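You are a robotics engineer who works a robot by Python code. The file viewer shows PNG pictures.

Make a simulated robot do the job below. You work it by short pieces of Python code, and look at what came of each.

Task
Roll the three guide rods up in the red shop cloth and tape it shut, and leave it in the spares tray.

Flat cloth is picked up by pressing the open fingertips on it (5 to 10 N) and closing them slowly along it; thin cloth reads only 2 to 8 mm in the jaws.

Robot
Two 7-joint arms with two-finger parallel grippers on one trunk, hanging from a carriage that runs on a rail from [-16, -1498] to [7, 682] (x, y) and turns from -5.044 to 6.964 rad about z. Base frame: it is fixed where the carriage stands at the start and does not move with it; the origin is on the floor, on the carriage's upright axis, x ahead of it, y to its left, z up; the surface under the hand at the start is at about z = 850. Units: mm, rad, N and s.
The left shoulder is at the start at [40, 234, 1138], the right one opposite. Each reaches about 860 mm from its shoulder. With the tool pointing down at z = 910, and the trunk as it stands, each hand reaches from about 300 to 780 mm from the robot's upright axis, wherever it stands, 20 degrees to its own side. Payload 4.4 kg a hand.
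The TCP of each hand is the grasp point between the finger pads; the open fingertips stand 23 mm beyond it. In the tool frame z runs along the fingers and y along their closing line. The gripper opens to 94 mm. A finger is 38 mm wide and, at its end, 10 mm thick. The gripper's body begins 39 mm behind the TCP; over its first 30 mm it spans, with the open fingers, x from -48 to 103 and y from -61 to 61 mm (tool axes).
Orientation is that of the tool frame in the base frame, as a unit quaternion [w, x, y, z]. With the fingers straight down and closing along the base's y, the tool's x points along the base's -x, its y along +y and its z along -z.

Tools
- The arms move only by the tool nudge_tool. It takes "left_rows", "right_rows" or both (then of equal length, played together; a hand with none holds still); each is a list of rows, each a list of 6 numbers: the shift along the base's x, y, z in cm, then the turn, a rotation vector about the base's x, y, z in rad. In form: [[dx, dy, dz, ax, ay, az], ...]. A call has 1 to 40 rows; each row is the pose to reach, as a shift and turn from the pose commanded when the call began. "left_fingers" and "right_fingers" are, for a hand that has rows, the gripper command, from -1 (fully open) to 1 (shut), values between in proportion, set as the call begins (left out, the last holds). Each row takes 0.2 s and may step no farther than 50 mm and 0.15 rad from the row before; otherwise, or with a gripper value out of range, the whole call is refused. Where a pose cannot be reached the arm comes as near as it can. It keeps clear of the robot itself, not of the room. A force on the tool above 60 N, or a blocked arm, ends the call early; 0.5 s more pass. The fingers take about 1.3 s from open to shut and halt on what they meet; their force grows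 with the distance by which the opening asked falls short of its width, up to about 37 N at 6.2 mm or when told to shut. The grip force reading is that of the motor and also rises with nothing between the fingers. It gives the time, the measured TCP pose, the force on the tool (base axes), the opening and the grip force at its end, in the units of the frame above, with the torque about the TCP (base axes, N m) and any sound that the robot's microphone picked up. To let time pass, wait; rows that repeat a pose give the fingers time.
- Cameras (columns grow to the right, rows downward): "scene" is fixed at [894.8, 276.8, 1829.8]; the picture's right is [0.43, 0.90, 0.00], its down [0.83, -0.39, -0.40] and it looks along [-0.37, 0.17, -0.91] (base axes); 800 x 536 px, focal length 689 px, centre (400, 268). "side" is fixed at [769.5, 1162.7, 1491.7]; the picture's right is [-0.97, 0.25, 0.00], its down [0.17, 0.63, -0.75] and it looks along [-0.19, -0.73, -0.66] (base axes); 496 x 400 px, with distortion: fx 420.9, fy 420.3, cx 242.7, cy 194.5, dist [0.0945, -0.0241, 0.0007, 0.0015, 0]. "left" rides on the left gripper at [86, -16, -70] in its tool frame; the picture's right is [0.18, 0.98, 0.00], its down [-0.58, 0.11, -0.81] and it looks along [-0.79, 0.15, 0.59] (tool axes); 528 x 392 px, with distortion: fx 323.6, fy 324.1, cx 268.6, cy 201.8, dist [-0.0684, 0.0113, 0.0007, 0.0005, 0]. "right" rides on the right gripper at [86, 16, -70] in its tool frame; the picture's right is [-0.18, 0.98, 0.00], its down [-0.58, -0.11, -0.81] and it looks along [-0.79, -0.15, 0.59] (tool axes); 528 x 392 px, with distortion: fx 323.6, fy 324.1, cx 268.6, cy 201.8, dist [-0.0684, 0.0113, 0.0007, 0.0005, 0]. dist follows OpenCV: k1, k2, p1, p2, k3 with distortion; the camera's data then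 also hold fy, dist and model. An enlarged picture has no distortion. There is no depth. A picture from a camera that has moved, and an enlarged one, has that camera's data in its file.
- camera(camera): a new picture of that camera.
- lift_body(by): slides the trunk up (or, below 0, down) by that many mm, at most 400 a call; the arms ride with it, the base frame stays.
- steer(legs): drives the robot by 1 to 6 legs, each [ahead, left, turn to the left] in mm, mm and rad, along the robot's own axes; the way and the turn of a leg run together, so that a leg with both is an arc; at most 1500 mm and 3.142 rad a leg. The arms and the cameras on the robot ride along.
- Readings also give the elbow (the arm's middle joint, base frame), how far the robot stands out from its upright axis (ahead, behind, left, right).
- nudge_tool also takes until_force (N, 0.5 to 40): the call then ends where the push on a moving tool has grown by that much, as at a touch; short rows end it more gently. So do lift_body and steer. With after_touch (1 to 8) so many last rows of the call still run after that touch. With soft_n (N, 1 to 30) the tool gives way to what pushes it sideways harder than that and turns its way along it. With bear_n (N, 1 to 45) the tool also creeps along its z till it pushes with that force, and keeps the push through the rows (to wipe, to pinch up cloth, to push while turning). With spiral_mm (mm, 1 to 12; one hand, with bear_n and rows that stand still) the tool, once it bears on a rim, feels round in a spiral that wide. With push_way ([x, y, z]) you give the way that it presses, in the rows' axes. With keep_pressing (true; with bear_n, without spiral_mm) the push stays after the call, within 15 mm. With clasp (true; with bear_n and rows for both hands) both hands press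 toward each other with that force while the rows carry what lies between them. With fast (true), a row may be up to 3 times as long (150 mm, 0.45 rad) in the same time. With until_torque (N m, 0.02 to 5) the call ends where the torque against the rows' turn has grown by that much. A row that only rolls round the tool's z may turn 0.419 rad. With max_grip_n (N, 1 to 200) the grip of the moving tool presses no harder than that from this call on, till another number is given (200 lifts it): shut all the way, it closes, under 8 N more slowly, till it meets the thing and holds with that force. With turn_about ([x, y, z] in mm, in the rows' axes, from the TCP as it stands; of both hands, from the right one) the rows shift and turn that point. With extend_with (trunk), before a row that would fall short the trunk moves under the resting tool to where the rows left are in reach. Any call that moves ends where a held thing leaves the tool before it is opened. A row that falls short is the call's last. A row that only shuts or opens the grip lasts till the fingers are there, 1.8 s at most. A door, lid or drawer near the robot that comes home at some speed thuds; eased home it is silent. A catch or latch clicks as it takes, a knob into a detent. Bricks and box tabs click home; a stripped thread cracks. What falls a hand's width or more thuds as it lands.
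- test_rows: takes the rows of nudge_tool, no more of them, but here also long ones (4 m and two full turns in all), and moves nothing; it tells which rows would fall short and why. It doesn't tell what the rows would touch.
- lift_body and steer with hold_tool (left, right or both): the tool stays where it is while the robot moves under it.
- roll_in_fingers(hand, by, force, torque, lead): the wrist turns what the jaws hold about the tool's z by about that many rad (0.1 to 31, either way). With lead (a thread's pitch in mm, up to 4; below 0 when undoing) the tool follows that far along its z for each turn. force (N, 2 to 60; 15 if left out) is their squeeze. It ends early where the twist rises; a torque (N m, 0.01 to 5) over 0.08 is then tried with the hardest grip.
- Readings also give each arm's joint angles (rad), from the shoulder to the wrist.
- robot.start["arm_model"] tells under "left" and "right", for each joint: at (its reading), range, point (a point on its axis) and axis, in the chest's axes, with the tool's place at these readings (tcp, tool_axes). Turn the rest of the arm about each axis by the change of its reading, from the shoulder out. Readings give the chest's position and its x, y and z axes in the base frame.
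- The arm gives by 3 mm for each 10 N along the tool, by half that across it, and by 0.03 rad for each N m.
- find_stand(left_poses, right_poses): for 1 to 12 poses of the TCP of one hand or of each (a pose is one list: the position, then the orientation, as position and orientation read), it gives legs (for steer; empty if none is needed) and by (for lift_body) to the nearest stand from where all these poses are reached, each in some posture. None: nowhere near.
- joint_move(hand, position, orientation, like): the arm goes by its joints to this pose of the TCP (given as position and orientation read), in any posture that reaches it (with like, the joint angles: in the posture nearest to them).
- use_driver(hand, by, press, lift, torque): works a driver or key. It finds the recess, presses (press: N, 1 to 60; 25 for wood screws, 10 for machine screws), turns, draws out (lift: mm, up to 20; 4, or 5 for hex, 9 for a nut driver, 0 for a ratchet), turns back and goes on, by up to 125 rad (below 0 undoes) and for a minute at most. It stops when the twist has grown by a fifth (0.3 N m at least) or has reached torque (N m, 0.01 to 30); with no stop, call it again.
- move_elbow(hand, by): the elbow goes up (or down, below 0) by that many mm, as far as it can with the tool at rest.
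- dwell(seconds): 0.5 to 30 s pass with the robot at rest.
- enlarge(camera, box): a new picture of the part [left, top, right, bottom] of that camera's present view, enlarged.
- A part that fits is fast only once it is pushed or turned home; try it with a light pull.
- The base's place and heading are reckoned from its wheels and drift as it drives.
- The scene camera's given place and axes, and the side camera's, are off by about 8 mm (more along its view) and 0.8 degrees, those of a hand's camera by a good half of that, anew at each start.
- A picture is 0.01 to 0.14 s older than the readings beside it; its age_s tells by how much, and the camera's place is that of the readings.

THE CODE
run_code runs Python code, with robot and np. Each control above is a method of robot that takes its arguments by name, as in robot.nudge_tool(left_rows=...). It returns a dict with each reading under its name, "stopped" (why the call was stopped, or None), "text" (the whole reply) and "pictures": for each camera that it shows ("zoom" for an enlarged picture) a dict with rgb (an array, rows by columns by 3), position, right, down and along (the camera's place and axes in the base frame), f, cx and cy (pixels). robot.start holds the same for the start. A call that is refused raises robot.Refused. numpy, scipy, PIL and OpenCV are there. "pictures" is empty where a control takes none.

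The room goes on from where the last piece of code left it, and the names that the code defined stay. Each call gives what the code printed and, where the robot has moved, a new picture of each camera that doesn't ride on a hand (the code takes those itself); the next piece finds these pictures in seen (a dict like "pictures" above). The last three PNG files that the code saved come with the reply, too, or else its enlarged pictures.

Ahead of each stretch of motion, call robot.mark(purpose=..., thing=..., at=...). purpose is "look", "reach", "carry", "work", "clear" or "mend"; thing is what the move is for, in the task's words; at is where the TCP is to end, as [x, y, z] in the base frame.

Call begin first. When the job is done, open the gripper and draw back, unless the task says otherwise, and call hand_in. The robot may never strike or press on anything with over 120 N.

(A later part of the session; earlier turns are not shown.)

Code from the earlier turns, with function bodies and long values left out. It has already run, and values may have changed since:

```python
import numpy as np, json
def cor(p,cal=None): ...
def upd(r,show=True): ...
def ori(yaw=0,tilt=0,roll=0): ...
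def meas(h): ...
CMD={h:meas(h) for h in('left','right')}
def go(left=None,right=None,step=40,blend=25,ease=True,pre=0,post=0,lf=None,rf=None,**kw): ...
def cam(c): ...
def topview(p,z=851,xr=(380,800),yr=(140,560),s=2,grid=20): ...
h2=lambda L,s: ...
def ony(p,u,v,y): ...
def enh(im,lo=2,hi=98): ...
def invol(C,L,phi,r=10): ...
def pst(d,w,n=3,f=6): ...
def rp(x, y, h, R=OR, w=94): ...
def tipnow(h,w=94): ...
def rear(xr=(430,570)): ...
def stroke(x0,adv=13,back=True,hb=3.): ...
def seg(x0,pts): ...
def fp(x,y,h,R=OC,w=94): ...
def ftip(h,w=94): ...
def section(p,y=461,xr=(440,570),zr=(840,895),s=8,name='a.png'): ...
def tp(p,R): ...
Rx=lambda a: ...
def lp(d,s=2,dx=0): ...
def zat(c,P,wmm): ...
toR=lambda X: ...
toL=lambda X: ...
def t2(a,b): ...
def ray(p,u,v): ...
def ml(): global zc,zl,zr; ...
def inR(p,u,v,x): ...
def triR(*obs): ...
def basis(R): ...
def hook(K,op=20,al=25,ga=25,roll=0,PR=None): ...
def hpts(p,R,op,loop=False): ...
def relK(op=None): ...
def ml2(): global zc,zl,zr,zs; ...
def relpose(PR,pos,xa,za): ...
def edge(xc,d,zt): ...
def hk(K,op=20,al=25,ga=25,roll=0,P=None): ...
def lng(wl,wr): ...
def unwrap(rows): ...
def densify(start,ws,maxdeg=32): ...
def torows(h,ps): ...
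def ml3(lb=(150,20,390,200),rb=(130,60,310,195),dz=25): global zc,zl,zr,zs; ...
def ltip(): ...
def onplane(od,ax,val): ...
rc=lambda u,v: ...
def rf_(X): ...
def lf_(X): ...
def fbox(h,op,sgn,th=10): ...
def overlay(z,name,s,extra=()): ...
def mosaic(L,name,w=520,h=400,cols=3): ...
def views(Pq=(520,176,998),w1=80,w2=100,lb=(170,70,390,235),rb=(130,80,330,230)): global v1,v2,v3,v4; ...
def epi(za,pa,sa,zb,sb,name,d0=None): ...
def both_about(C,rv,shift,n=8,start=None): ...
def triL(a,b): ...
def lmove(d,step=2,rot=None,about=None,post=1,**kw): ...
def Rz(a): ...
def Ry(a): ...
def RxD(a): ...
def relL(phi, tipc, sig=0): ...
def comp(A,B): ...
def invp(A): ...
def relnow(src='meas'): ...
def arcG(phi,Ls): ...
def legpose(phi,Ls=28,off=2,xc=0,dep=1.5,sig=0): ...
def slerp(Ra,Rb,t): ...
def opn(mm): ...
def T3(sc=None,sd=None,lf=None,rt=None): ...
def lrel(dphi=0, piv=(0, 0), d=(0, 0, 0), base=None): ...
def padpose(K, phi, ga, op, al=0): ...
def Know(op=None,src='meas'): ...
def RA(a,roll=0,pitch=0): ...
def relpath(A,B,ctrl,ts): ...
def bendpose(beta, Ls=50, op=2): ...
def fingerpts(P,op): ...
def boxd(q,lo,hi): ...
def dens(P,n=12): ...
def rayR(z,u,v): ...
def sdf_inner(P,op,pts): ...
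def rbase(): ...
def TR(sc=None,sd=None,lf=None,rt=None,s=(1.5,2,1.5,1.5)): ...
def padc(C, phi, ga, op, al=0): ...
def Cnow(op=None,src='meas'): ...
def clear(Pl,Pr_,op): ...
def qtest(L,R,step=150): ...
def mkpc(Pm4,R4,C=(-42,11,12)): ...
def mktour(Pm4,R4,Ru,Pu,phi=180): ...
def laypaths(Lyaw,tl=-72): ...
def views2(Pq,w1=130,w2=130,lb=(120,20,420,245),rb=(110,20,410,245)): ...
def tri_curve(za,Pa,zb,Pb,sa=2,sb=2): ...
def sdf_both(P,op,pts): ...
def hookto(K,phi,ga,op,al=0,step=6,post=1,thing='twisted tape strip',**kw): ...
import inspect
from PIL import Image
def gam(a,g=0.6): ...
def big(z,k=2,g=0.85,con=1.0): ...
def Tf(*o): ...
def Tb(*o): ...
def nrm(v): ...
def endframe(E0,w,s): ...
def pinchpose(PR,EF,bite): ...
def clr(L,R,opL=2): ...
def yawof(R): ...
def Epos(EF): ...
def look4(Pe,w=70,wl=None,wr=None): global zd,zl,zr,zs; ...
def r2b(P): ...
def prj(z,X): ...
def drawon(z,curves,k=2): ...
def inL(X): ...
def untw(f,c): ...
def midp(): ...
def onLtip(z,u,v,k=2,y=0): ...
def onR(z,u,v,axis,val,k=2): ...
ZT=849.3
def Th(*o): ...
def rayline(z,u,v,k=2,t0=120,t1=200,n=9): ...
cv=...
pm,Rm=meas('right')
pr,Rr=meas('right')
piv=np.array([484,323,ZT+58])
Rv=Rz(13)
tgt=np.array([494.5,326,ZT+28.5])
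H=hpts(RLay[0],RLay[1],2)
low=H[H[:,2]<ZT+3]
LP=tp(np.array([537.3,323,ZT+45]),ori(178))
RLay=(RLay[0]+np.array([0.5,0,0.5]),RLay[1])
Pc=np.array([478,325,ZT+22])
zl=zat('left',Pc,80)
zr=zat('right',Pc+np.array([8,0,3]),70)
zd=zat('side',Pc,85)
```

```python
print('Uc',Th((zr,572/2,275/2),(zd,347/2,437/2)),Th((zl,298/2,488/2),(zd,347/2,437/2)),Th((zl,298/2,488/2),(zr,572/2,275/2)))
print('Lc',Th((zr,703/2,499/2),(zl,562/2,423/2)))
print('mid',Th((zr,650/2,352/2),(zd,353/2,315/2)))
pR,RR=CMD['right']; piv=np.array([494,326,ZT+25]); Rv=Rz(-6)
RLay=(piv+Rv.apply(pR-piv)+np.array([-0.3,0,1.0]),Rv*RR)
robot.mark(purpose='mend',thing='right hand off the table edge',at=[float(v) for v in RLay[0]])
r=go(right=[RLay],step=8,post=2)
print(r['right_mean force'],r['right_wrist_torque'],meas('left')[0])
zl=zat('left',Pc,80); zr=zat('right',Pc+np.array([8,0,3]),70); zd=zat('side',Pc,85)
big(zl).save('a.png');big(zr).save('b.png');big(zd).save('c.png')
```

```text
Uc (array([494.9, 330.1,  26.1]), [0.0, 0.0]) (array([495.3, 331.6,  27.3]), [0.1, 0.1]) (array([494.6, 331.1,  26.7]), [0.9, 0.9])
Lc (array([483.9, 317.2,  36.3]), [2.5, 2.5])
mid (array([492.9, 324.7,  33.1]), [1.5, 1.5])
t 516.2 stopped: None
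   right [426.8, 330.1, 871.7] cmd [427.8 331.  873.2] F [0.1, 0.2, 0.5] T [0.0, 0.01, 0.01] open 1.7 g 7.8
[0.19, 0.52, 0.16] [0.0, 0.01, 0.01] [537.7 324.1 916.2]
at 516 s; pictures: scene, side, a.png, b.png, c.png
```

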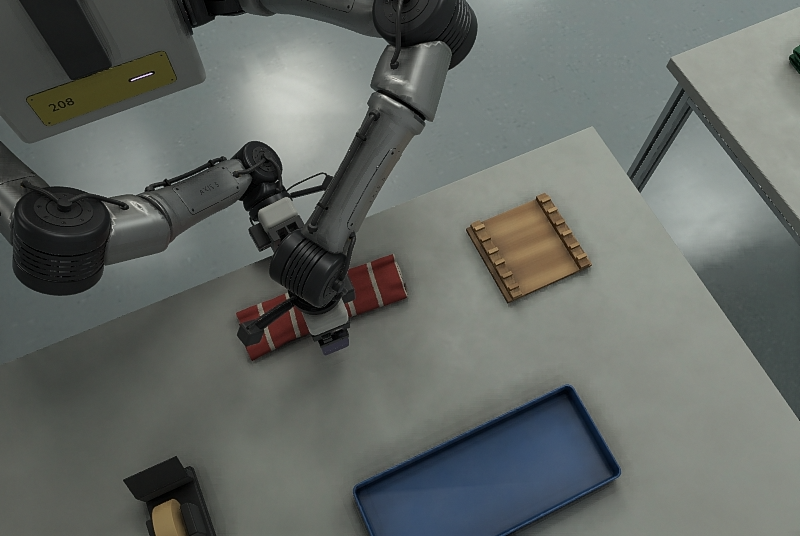

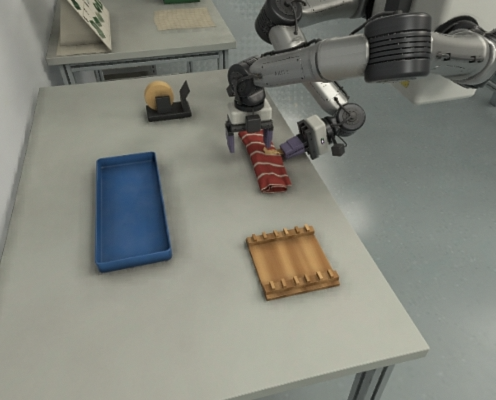

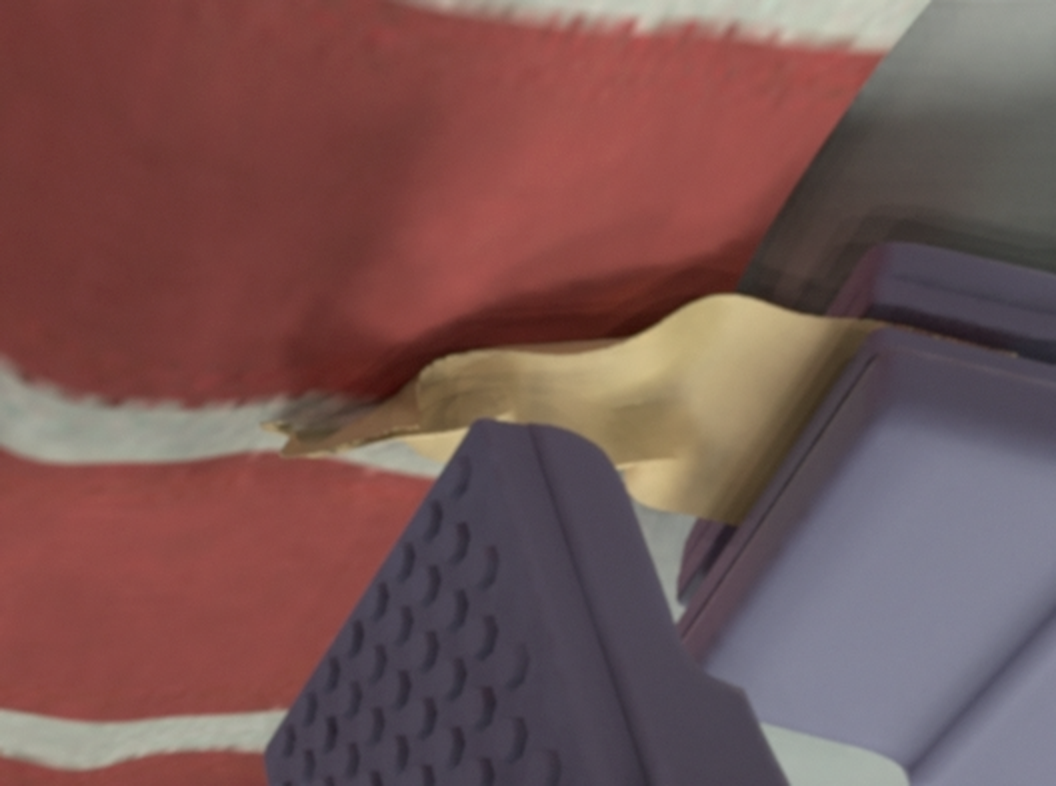

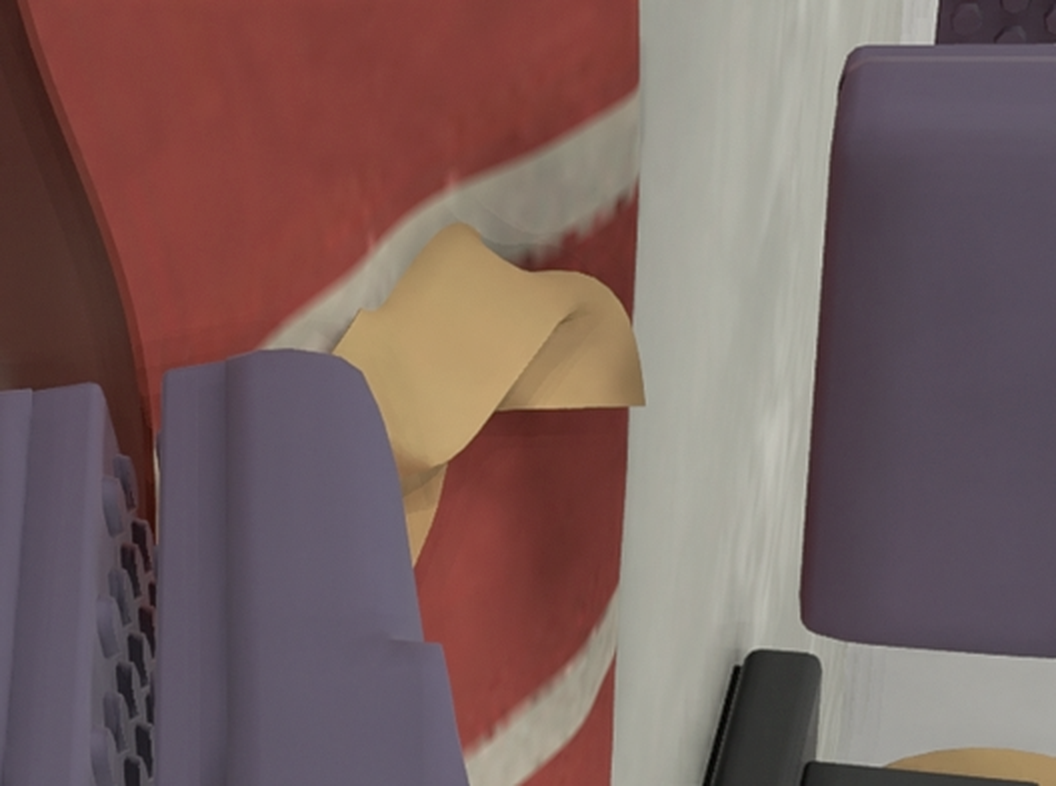

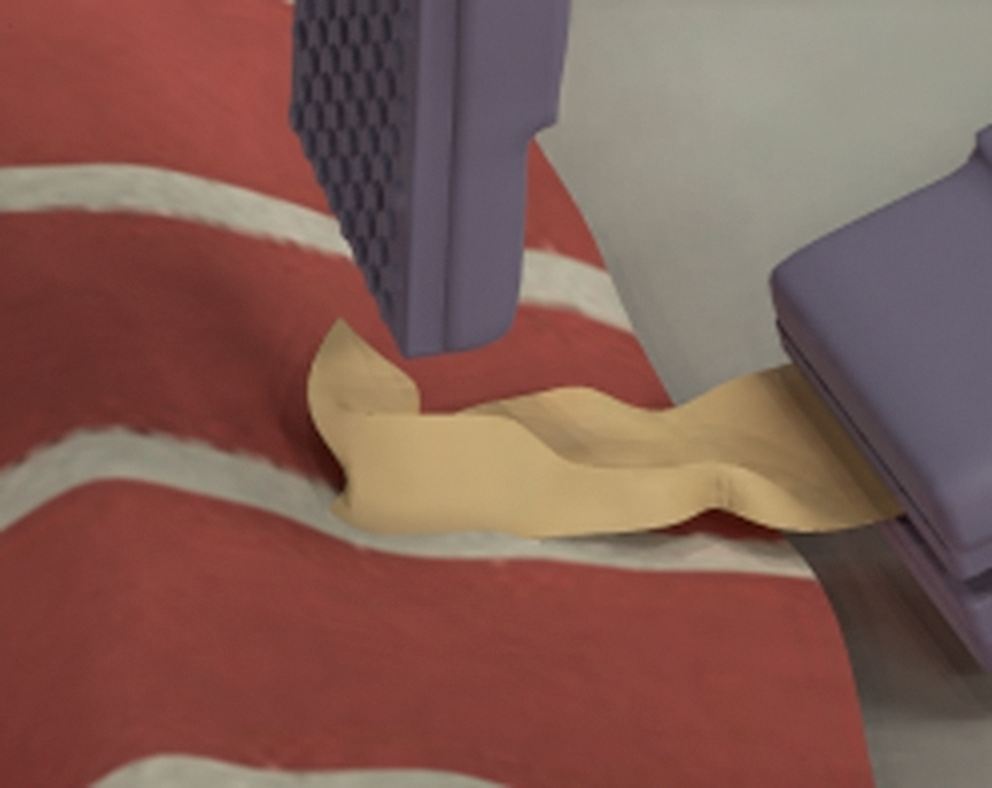

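```python
pL,RL=CMD['left']
robot.mark(purpose='work',thing='press the tape onto the roll',at=[float(pL[0]),float(pL[1]),float(ZT+19+23)])
dz=list(np.cumsum([2,3,3,2.5,2]+[1.5]*11))
rows=[[0,0.1*min(1,(i+1)/4),-d/10,0,0,0] for i,d in enumerate(dz)]
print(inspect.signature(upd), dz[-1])
r=robot.nudge_tool(left_rows=rows,until_force=3)
upd(r)
print(r['stopped'], 'tip h',meas('left')[0][2]-23-ZT, CMD['left'][0])
zl=zat('left',Pc,80); zr=zat('right',Pc+np.array([8,0,3]),70); zd=zat('side',Pc,85)
big(zl).save('a.png');big(zr).save('b.png');big(zd).save('c.png')
```

```text
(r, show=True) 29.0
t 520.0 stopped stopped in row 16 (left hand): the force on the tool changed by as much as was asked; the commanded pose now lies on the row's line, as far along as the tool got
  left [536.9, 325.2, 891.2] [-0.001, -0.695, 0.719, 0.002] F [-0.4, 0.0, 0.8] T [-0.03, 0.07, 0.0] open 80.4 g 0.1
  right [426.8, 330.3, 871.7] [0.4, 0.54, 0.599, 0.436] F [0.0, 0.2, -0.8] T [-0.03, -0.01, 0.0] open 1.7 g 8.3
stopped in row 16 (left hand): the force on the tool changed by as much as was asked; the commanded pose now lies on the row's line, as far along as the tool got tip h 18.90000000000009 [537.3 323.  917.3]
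at 520 s; pictures: scene, side, a.png, b.png, c.png
```

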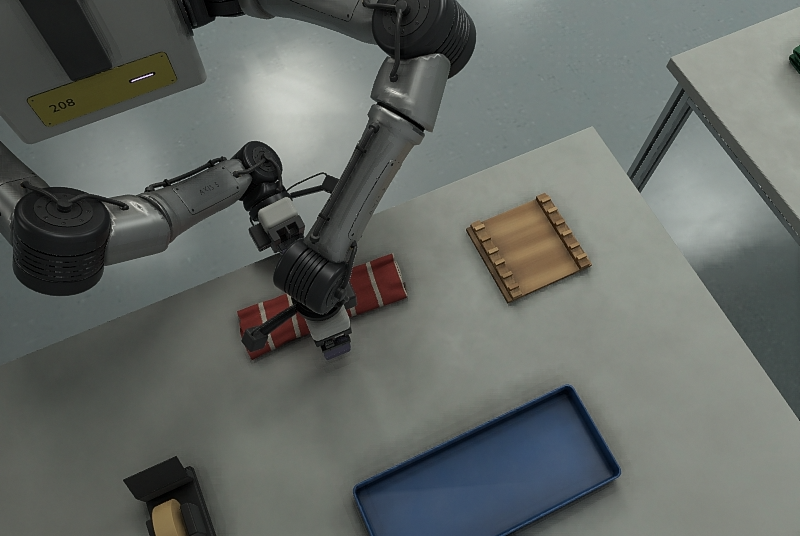

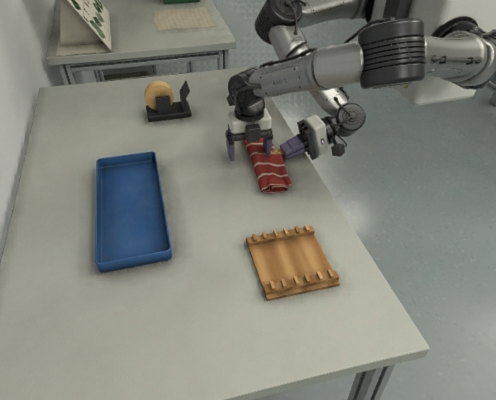

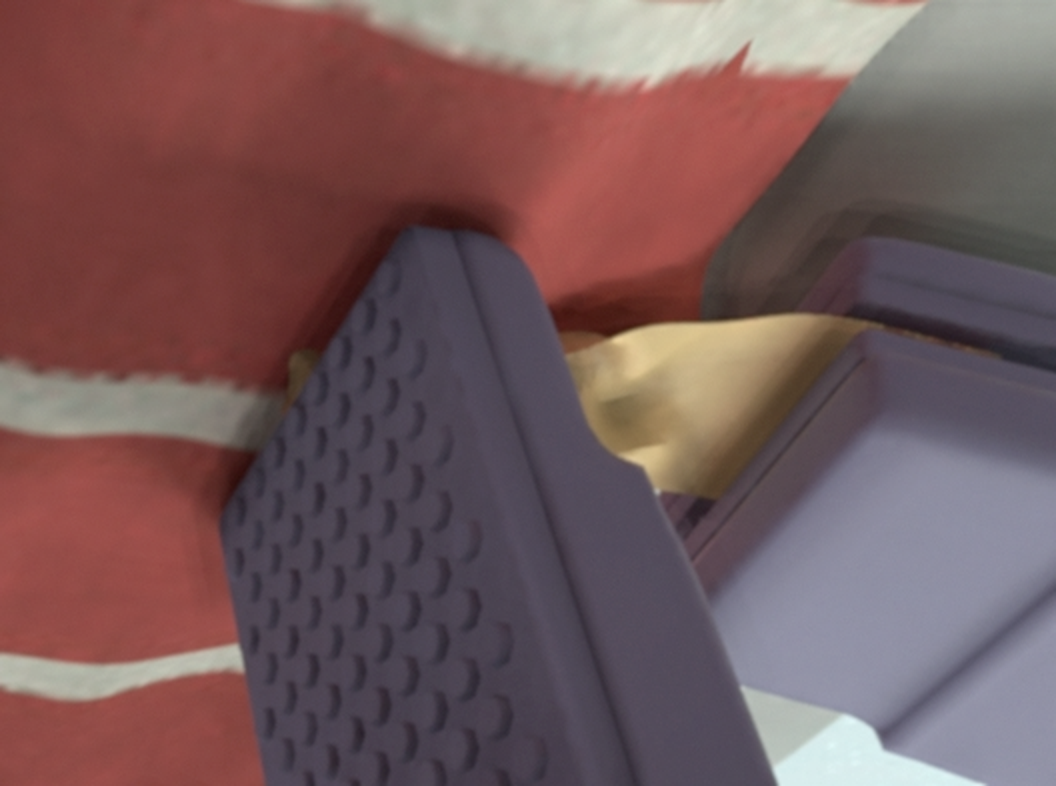

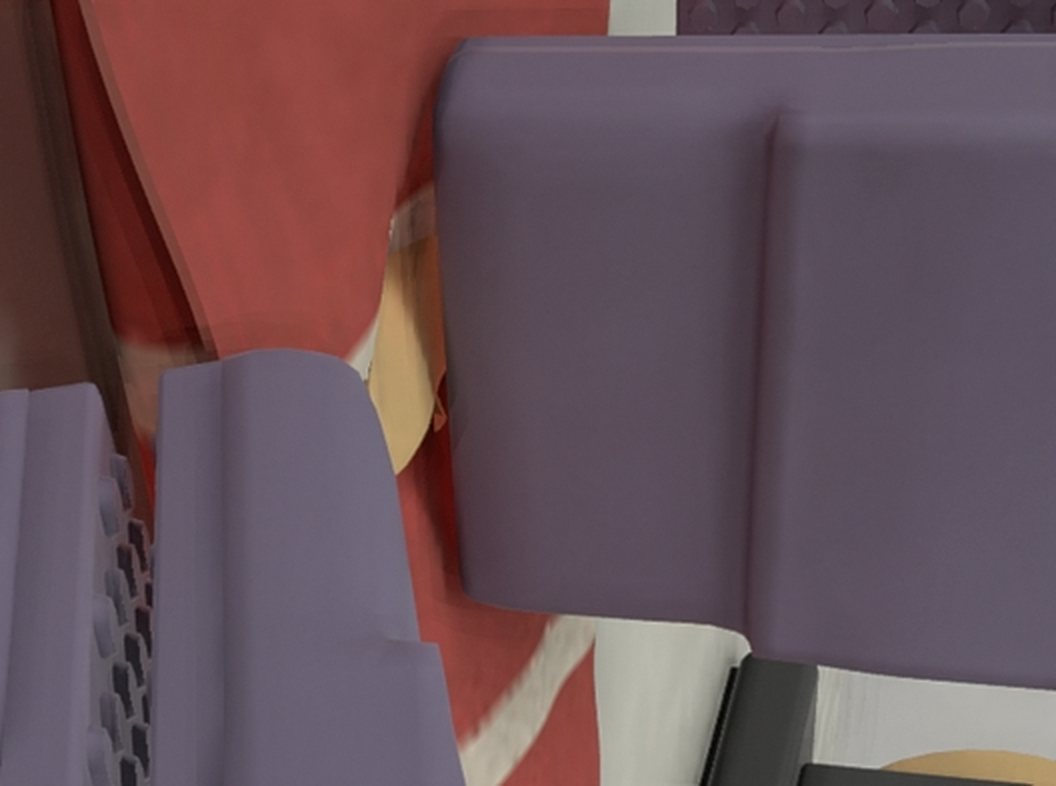

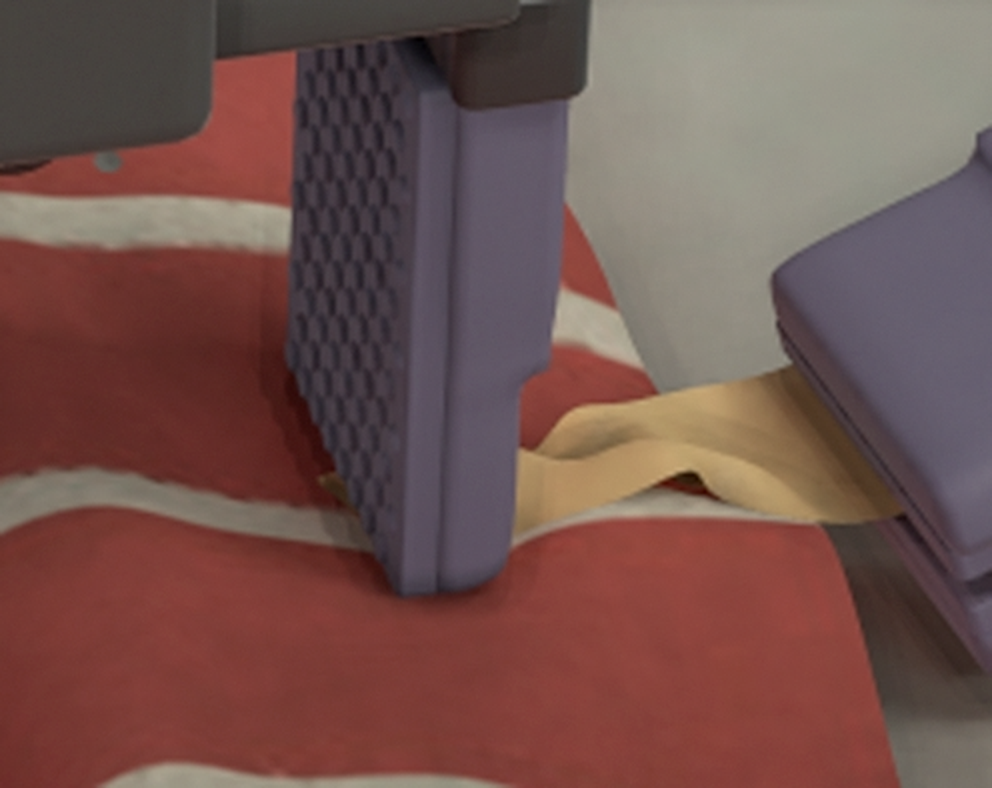

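```python
CMD['left']=(np.array([537.3,324.0,891.2]),CMD['left'][1])
rows=[[0,0,-d/10,0,0,0] for d in (0.4,0.8,1.2,1.6,2.0,2.0,2.0,2.0)]
r=robot.nudge_tool(left_rows=rows,until_force=9)
upd(r)
if r['stopped'] is None: CMD['left']=(CMD['left'][0]+np.array([0,0,-2.0]),CMD['left'][1])
print(r['stopped'], r.get('left_mean force'),'tip h',meas('left')[0][2]-23-ZT, CMD['left'][0])
zl=zat('left',Pc,80); zr=zat('right',Pc+np.array([8,0,3]),70); zd=zat('side',Pc,85)
big(zl).save('a.png');big(zr).save('b.png');big(zd).save('c.png')
```

```text
t 521.7 stopped None
  left [536.5, 324.1, 891.5] [-0.001, -0.695, 0.719, 0.003] F [0.0, -0.7, 1.6] T [-0.02, 0.1, 0.0] open 80.4 g 1.0
  right [426.9, 330.2, 871.7] [0.4, 0.54, 0.599, 0.436] F [0.7, 0.2, -0.3] T [0.01, -0.03, 0.01] open 1.7 g 8.4
None [-0.07, -0.5, 3.23] tip h 19.200000000000045 [537.3 324.  889.2]
at 522 s; pictures: scene, side, a.png, b.png, c.png
```

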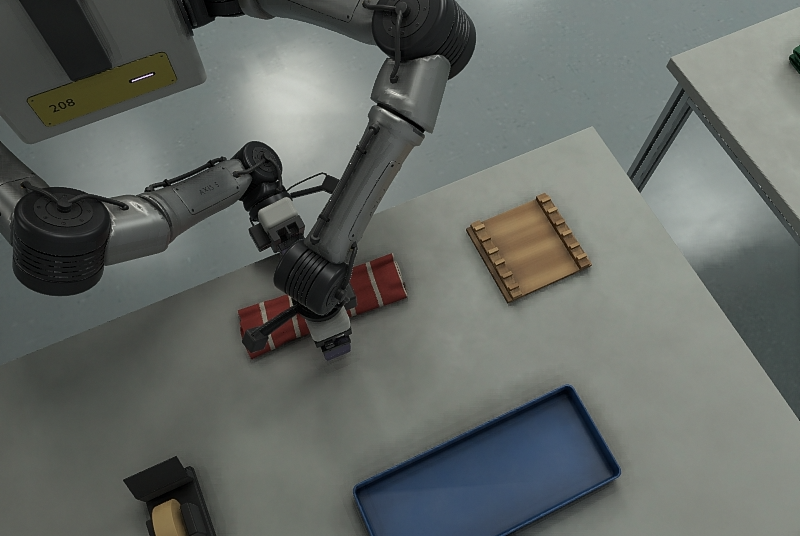

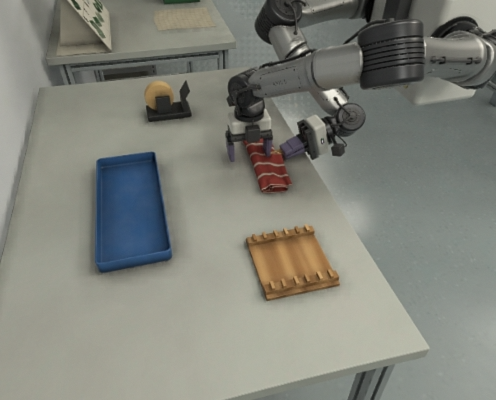

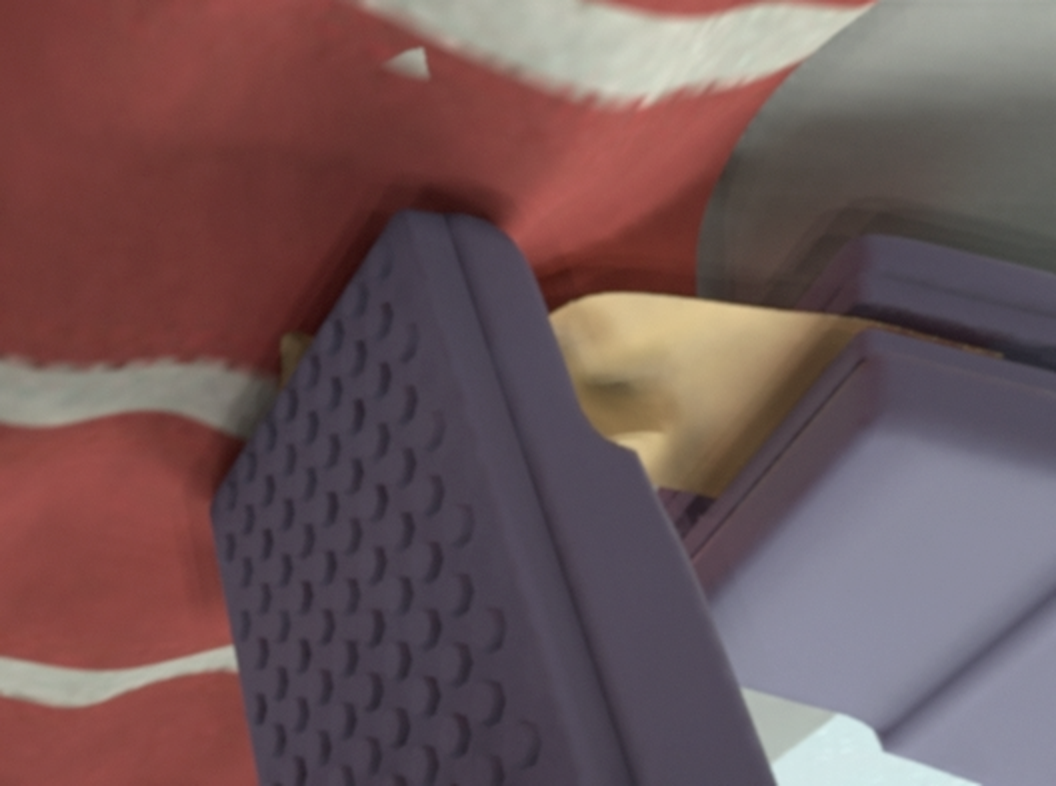

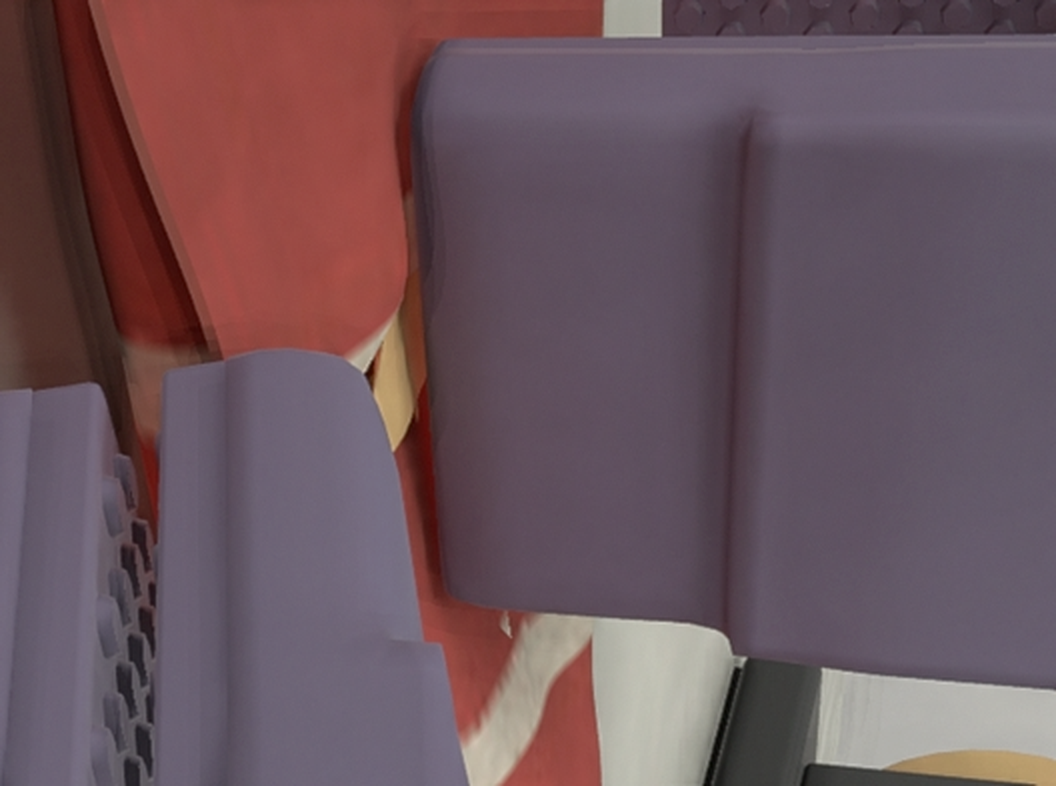

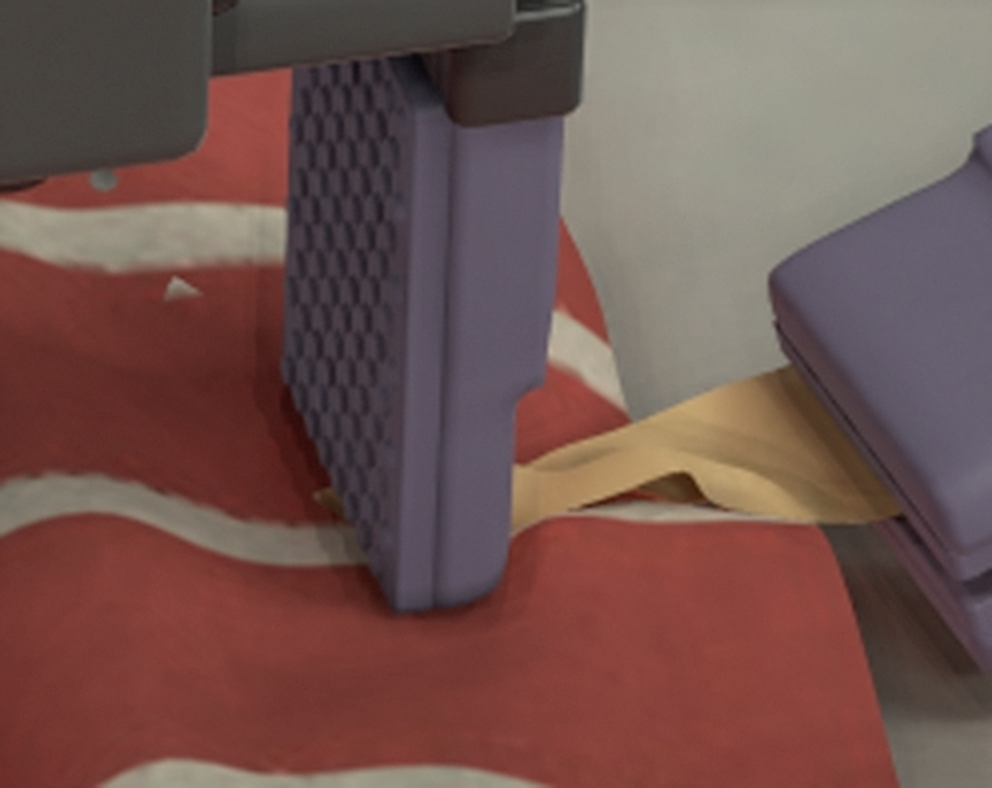

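```python
pL,RL=CMD['left']
robot.mark(purpose='clear',thing='tape end on the roll',at=[float(pL[0]),float(pL[1]),float(ZT+36+23)])
r=go(left=[(np.array([pL[0],pL[1],ZT+36+23]),RL)],step=8,post=1)
zl=zat('left',Pc,90); zr=zat('right',Pc+np.array([8,0,-3]),70); zd=zat('side',Pc+np.array([8,0,-3]),100)
big(zl).save('a.png');big(zr).save('b.png');big(zd).save('c.png')
```

```text
t 523.0 stopped: None
   left [536.2, 324.6, 908.4] cmd [537.3 324.  908.3] F [-0.3, -0.4, -0.2] T [0.01, -0.01, 0.03] open 80.3 g 0.1
at 523 s; pictures: scene, side, a.png, b.png, c.png
```

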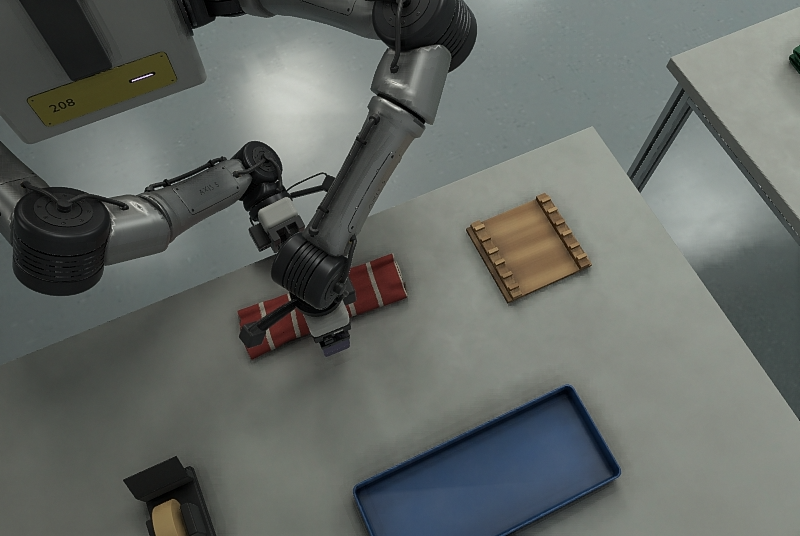

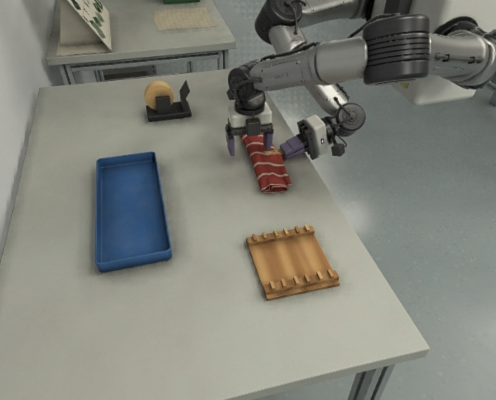

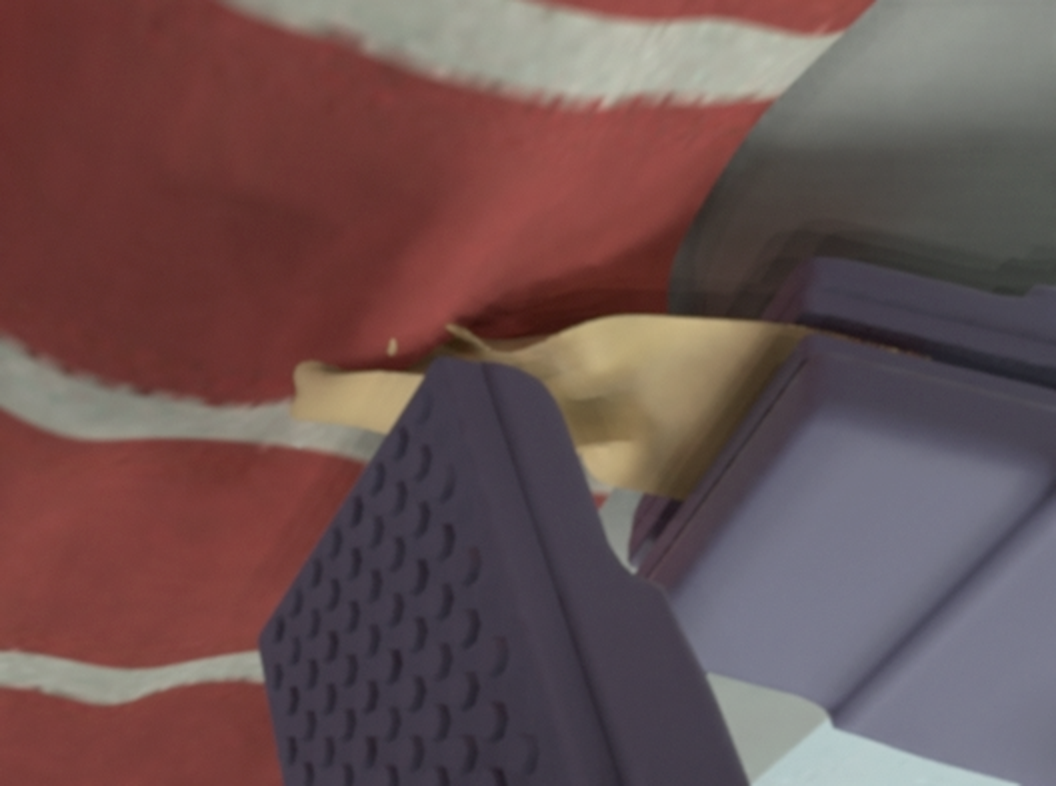

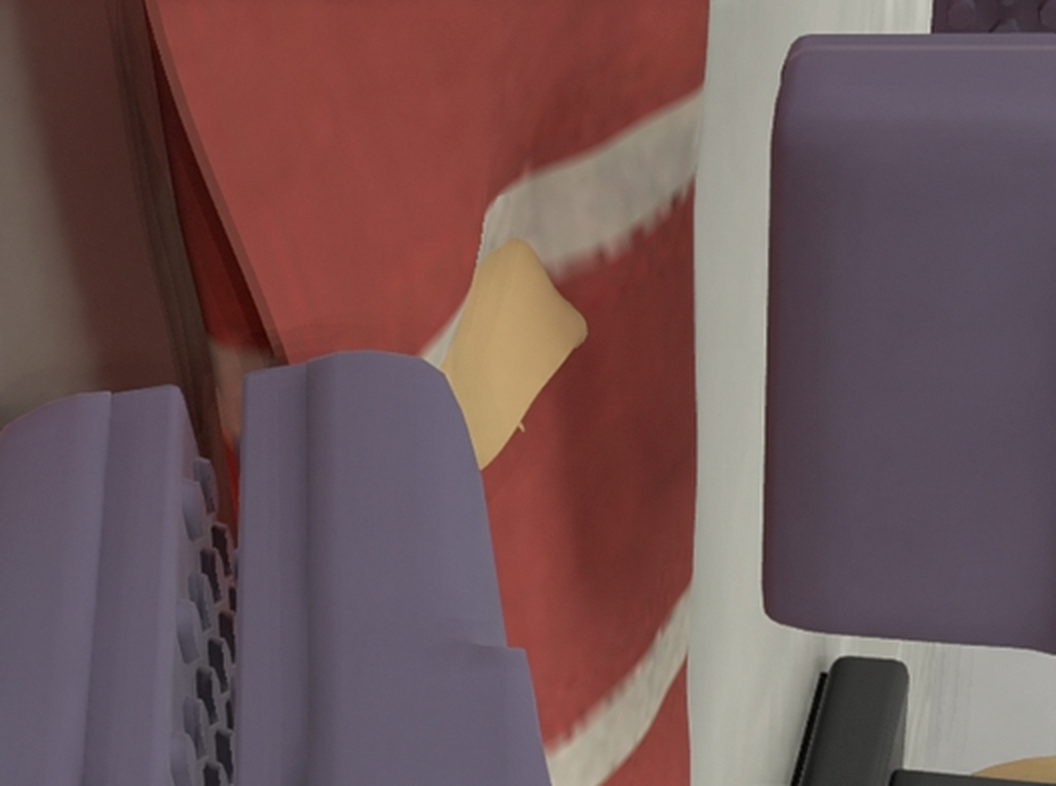

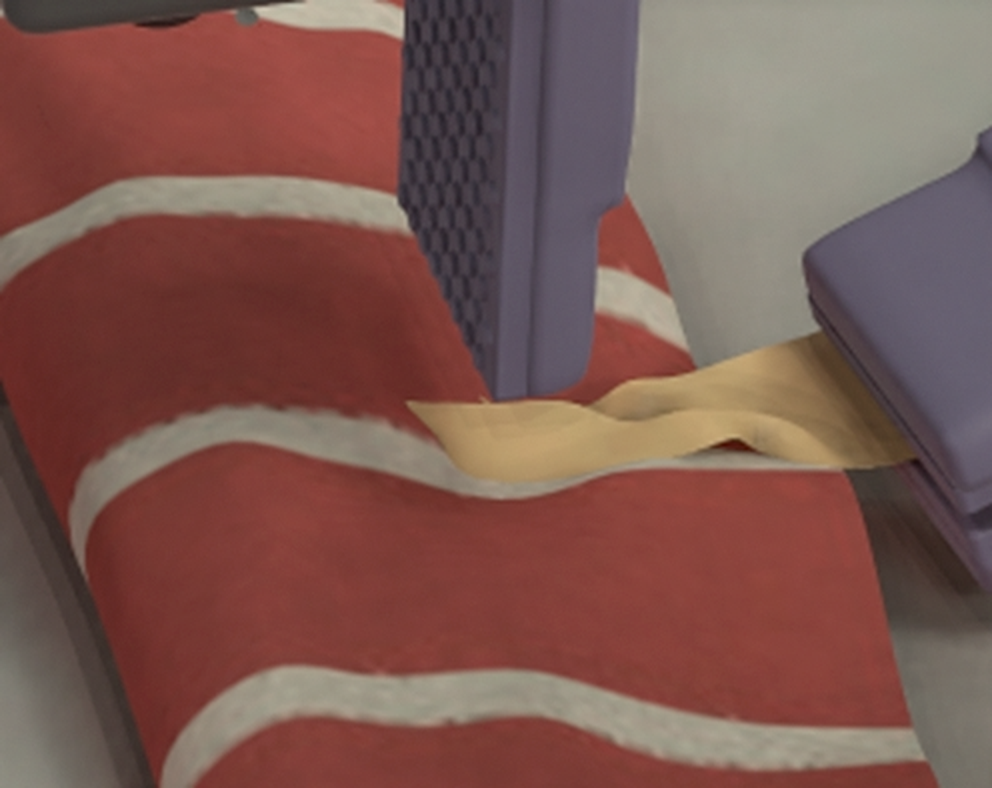

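```python
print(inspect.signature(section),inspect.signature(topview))
Pm=np.array([495,330,ZT+15])
zl=zat('left',Pm,130); zd=zat('side',Pm+np.array([0,10,0]),130); zr=cam('right')
big(zl).save('a.png');big(zd).save('b.png');big(zr).save('c.png')
```

```text
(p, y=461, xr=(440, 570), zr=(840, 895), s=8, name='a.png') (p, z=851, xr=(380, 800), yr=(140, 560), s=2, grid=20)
at 523 s; pictures: a.png, b.png, c.png
```

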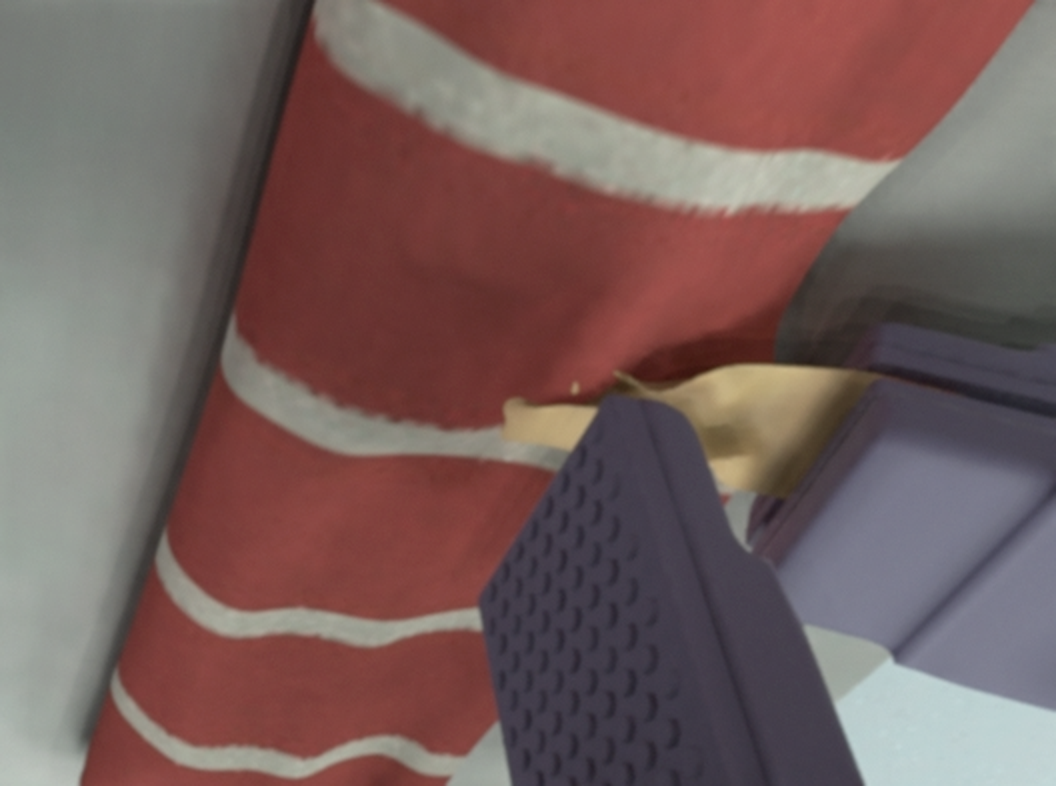

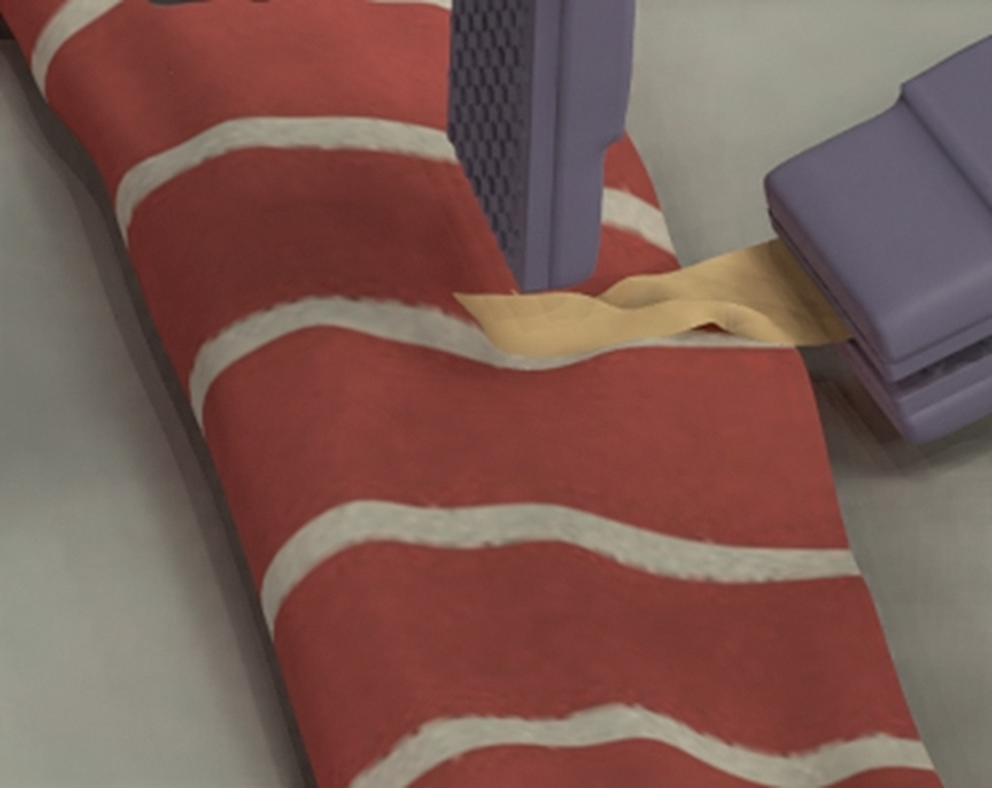

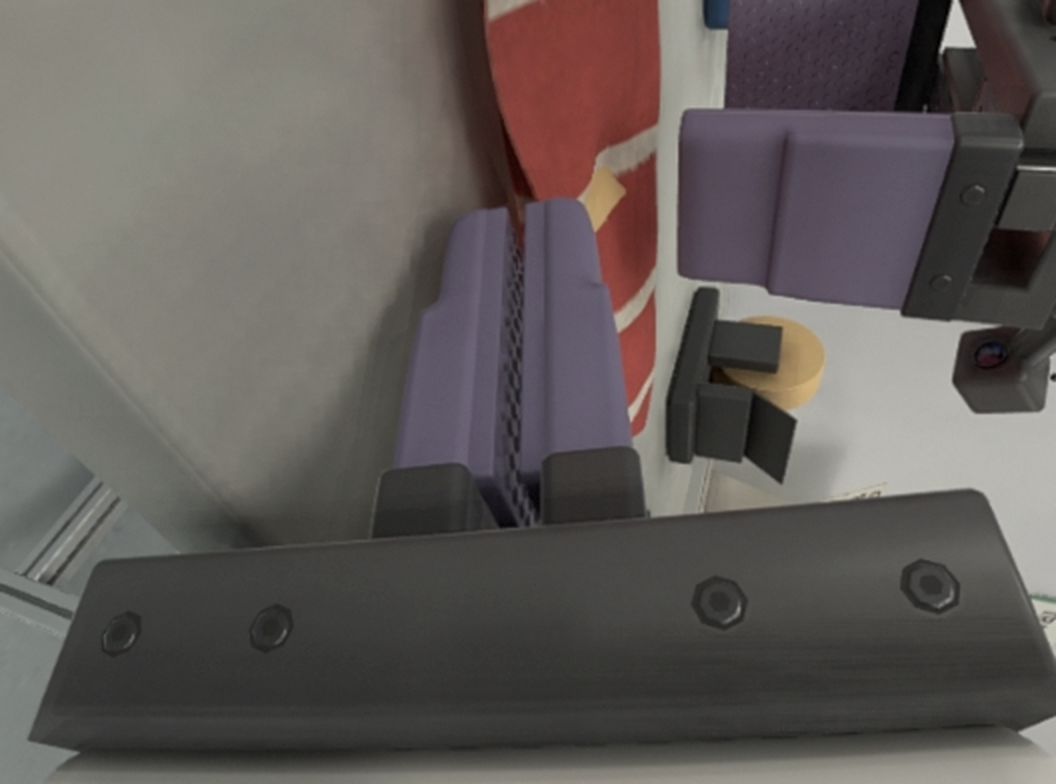

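```python
def show(tag,o):
    print(tag,[tuple((np.array(X)-[0,0,ZT]).round(1).tolist())+(round(float(e),1),) for X,e in o])
# stripe at y~300: its +y edge
A=[(128,240),(135,205),(170,178),(250,147),(330,150),(440,160),(605,222),(672,250)]
B=[(316,38),(335,65),(400,105),(500,155),(600,190),(700,212),(780,212),(850,207)]
show('s300',tri_curve(zd,A,zl,B))
A=[(202,420),(210,385),(250,355),(320,326),(400,338),(480,360),(520,370),(580,360)]
B=[(220,365),(235,395),(290,432),(350,456),(420,452),(500,460),(555,470)]
show('s336',tri_curve(zd,A,zl,B))
A=[(275,635),(285,595),(320,558),(370,540),(460,548),(550,540),(630,565),(720,582),(858,574)]
B=[(157,575),(180,608),(230,637),(300,636),(370,646),(430,632),(480,630)]
show('s372',tri_curve(zd,A,zl,B))
print('edge372',Th((zd,858/2,574/2),(zr,487/2,20/2)))
print('edge300',Th((zd,672/2,250/2),(zl,850/2,207/2)))
print('edgeL',Th((zd,681/2,270/2),(zl,777/2,362/2)))
print('edgeU',Th((zd,797/2,347/2),(zl,727/2,500/2)))
print('Uexit',Th((zd,850/2,338/2),(zl,790/2,497/2)),'Lexit',Th((zd,780/2,240/2),(zl,875/2,376/2)))
print('far end',Th((zd,455/2,294/2),(zl,515/2,398/2)))
```

```text
s300 [(531.3, 288.6, 12.0, 0.0), (530.2, 288.1, 17.1, 0.0), (525.5, 288.4, 20.8, 0.1), (515.0, 289.9, 24.9, 0.2), (504.6, 292.3, 24.2, 0.0), (490.1, 294.9, 21.8, 0.1), (467.8, 298.8, 10.5, 0.1), (458.9, 301.2, 6.0, 2.6)]
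s336 [(533.2, 332.3, 13.6, 0.0), (531.9, 331.3, 18.2, 0.1), (526.6, 331.5, 22.1, 0.0), (517.5, 332.2, 25.5, 0.1), (507.0, 333.1, 22.4, 0.0), (497.0, 336.1, 19.1, 0.2), (491.9, 337.5, 17.6, 0.2), (484.0, 338.2, 18.2, 2.0)]
s372 [(536.1, 377.2, 12.6, 0.1), (534.3, 375.4, 17.2, 0.1), (529.7, 374.8, 21.7, 0.1), (523.4, 375.3, 23.7, 0.0), (512.1, 376.9, 21.4, 0.1), (500.5, 377.6, 20.9, 0.0), (490.2, 379.1, 16.1, 0.0), (479.0, 381.6, 13.2, 1.1), (462.7, 387.3, 15.5, 16.2)]
edge372 (array([459.1, 376.4,   8.9]), [1.8, 1.8])
edge300 (array([460. , 301.3,   5.3]), [1.3, 1.3])
edgeL (array([463.7, 317.8,  14.7]), [0.3, 0.3])
edgeU (array([456.6, 341.6,  16.5]), [1.4, 1.4])
Uexit (array([448.2, 339.9,  15.8]), [0.7, 0.7]) Lexit (array([450.3, 317.1,  16.1]), [0.9, 0.9])
far end (array([497.3, 323.9,  20.8]), [0.6, 0.6])
at 523 s; pictures: none, as the robot has not moved
```

```python
pR,RR=CMD['right']
tipR=pR+RR.apply([0,0,23]); print(tipR-[0,0,ZT], yawof(RR))
R2=ori(2,-65)
RP=tp(tipR+np.array([-8,0,-1.0]),R2)
print(qtest(None,[RP]), clr(tp(np.array([508,327,ZT+5]),ori(178)),tp(tipR+np.array([3,0,-2.]),R2),66))
robot.mark(purpose='work',thing='draw the wrap tight by the tape',at=[float(v) for v in RP[0]])
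r=go(right=[RP],step=4,post=2,until_force=3.5)
print(r.get('right_mean force'),r['right_joint angles'])
zl=zat('left',Pm,130); zd=zat('side',Pm+np.array([0,10,0]),130); zr=zat('right',Pc+np.array([0,0,-5]),80)
big(zl).save('a.png');big(zd).save('b.png');big(zr).save('c.png')
```

```text
[449.62 332.95  16.97] 6.3
every row is in reach 6.6
t 526.4 stopped: None
   right [420.0, 331.1, 873.3] cmd [420.8 332.2 875. ] F [0.9, 0.6, 0.4] T [0.03, -0.02, 0.04] open 1.7 g 7.6
[-0.28, 0.05, 0.08] [1.655, -0.295, -2.039, 1.82, 0.579, -1.751, -2.475]
at 527 s; pictures: scene, side, a.png, b.png, c.png
```

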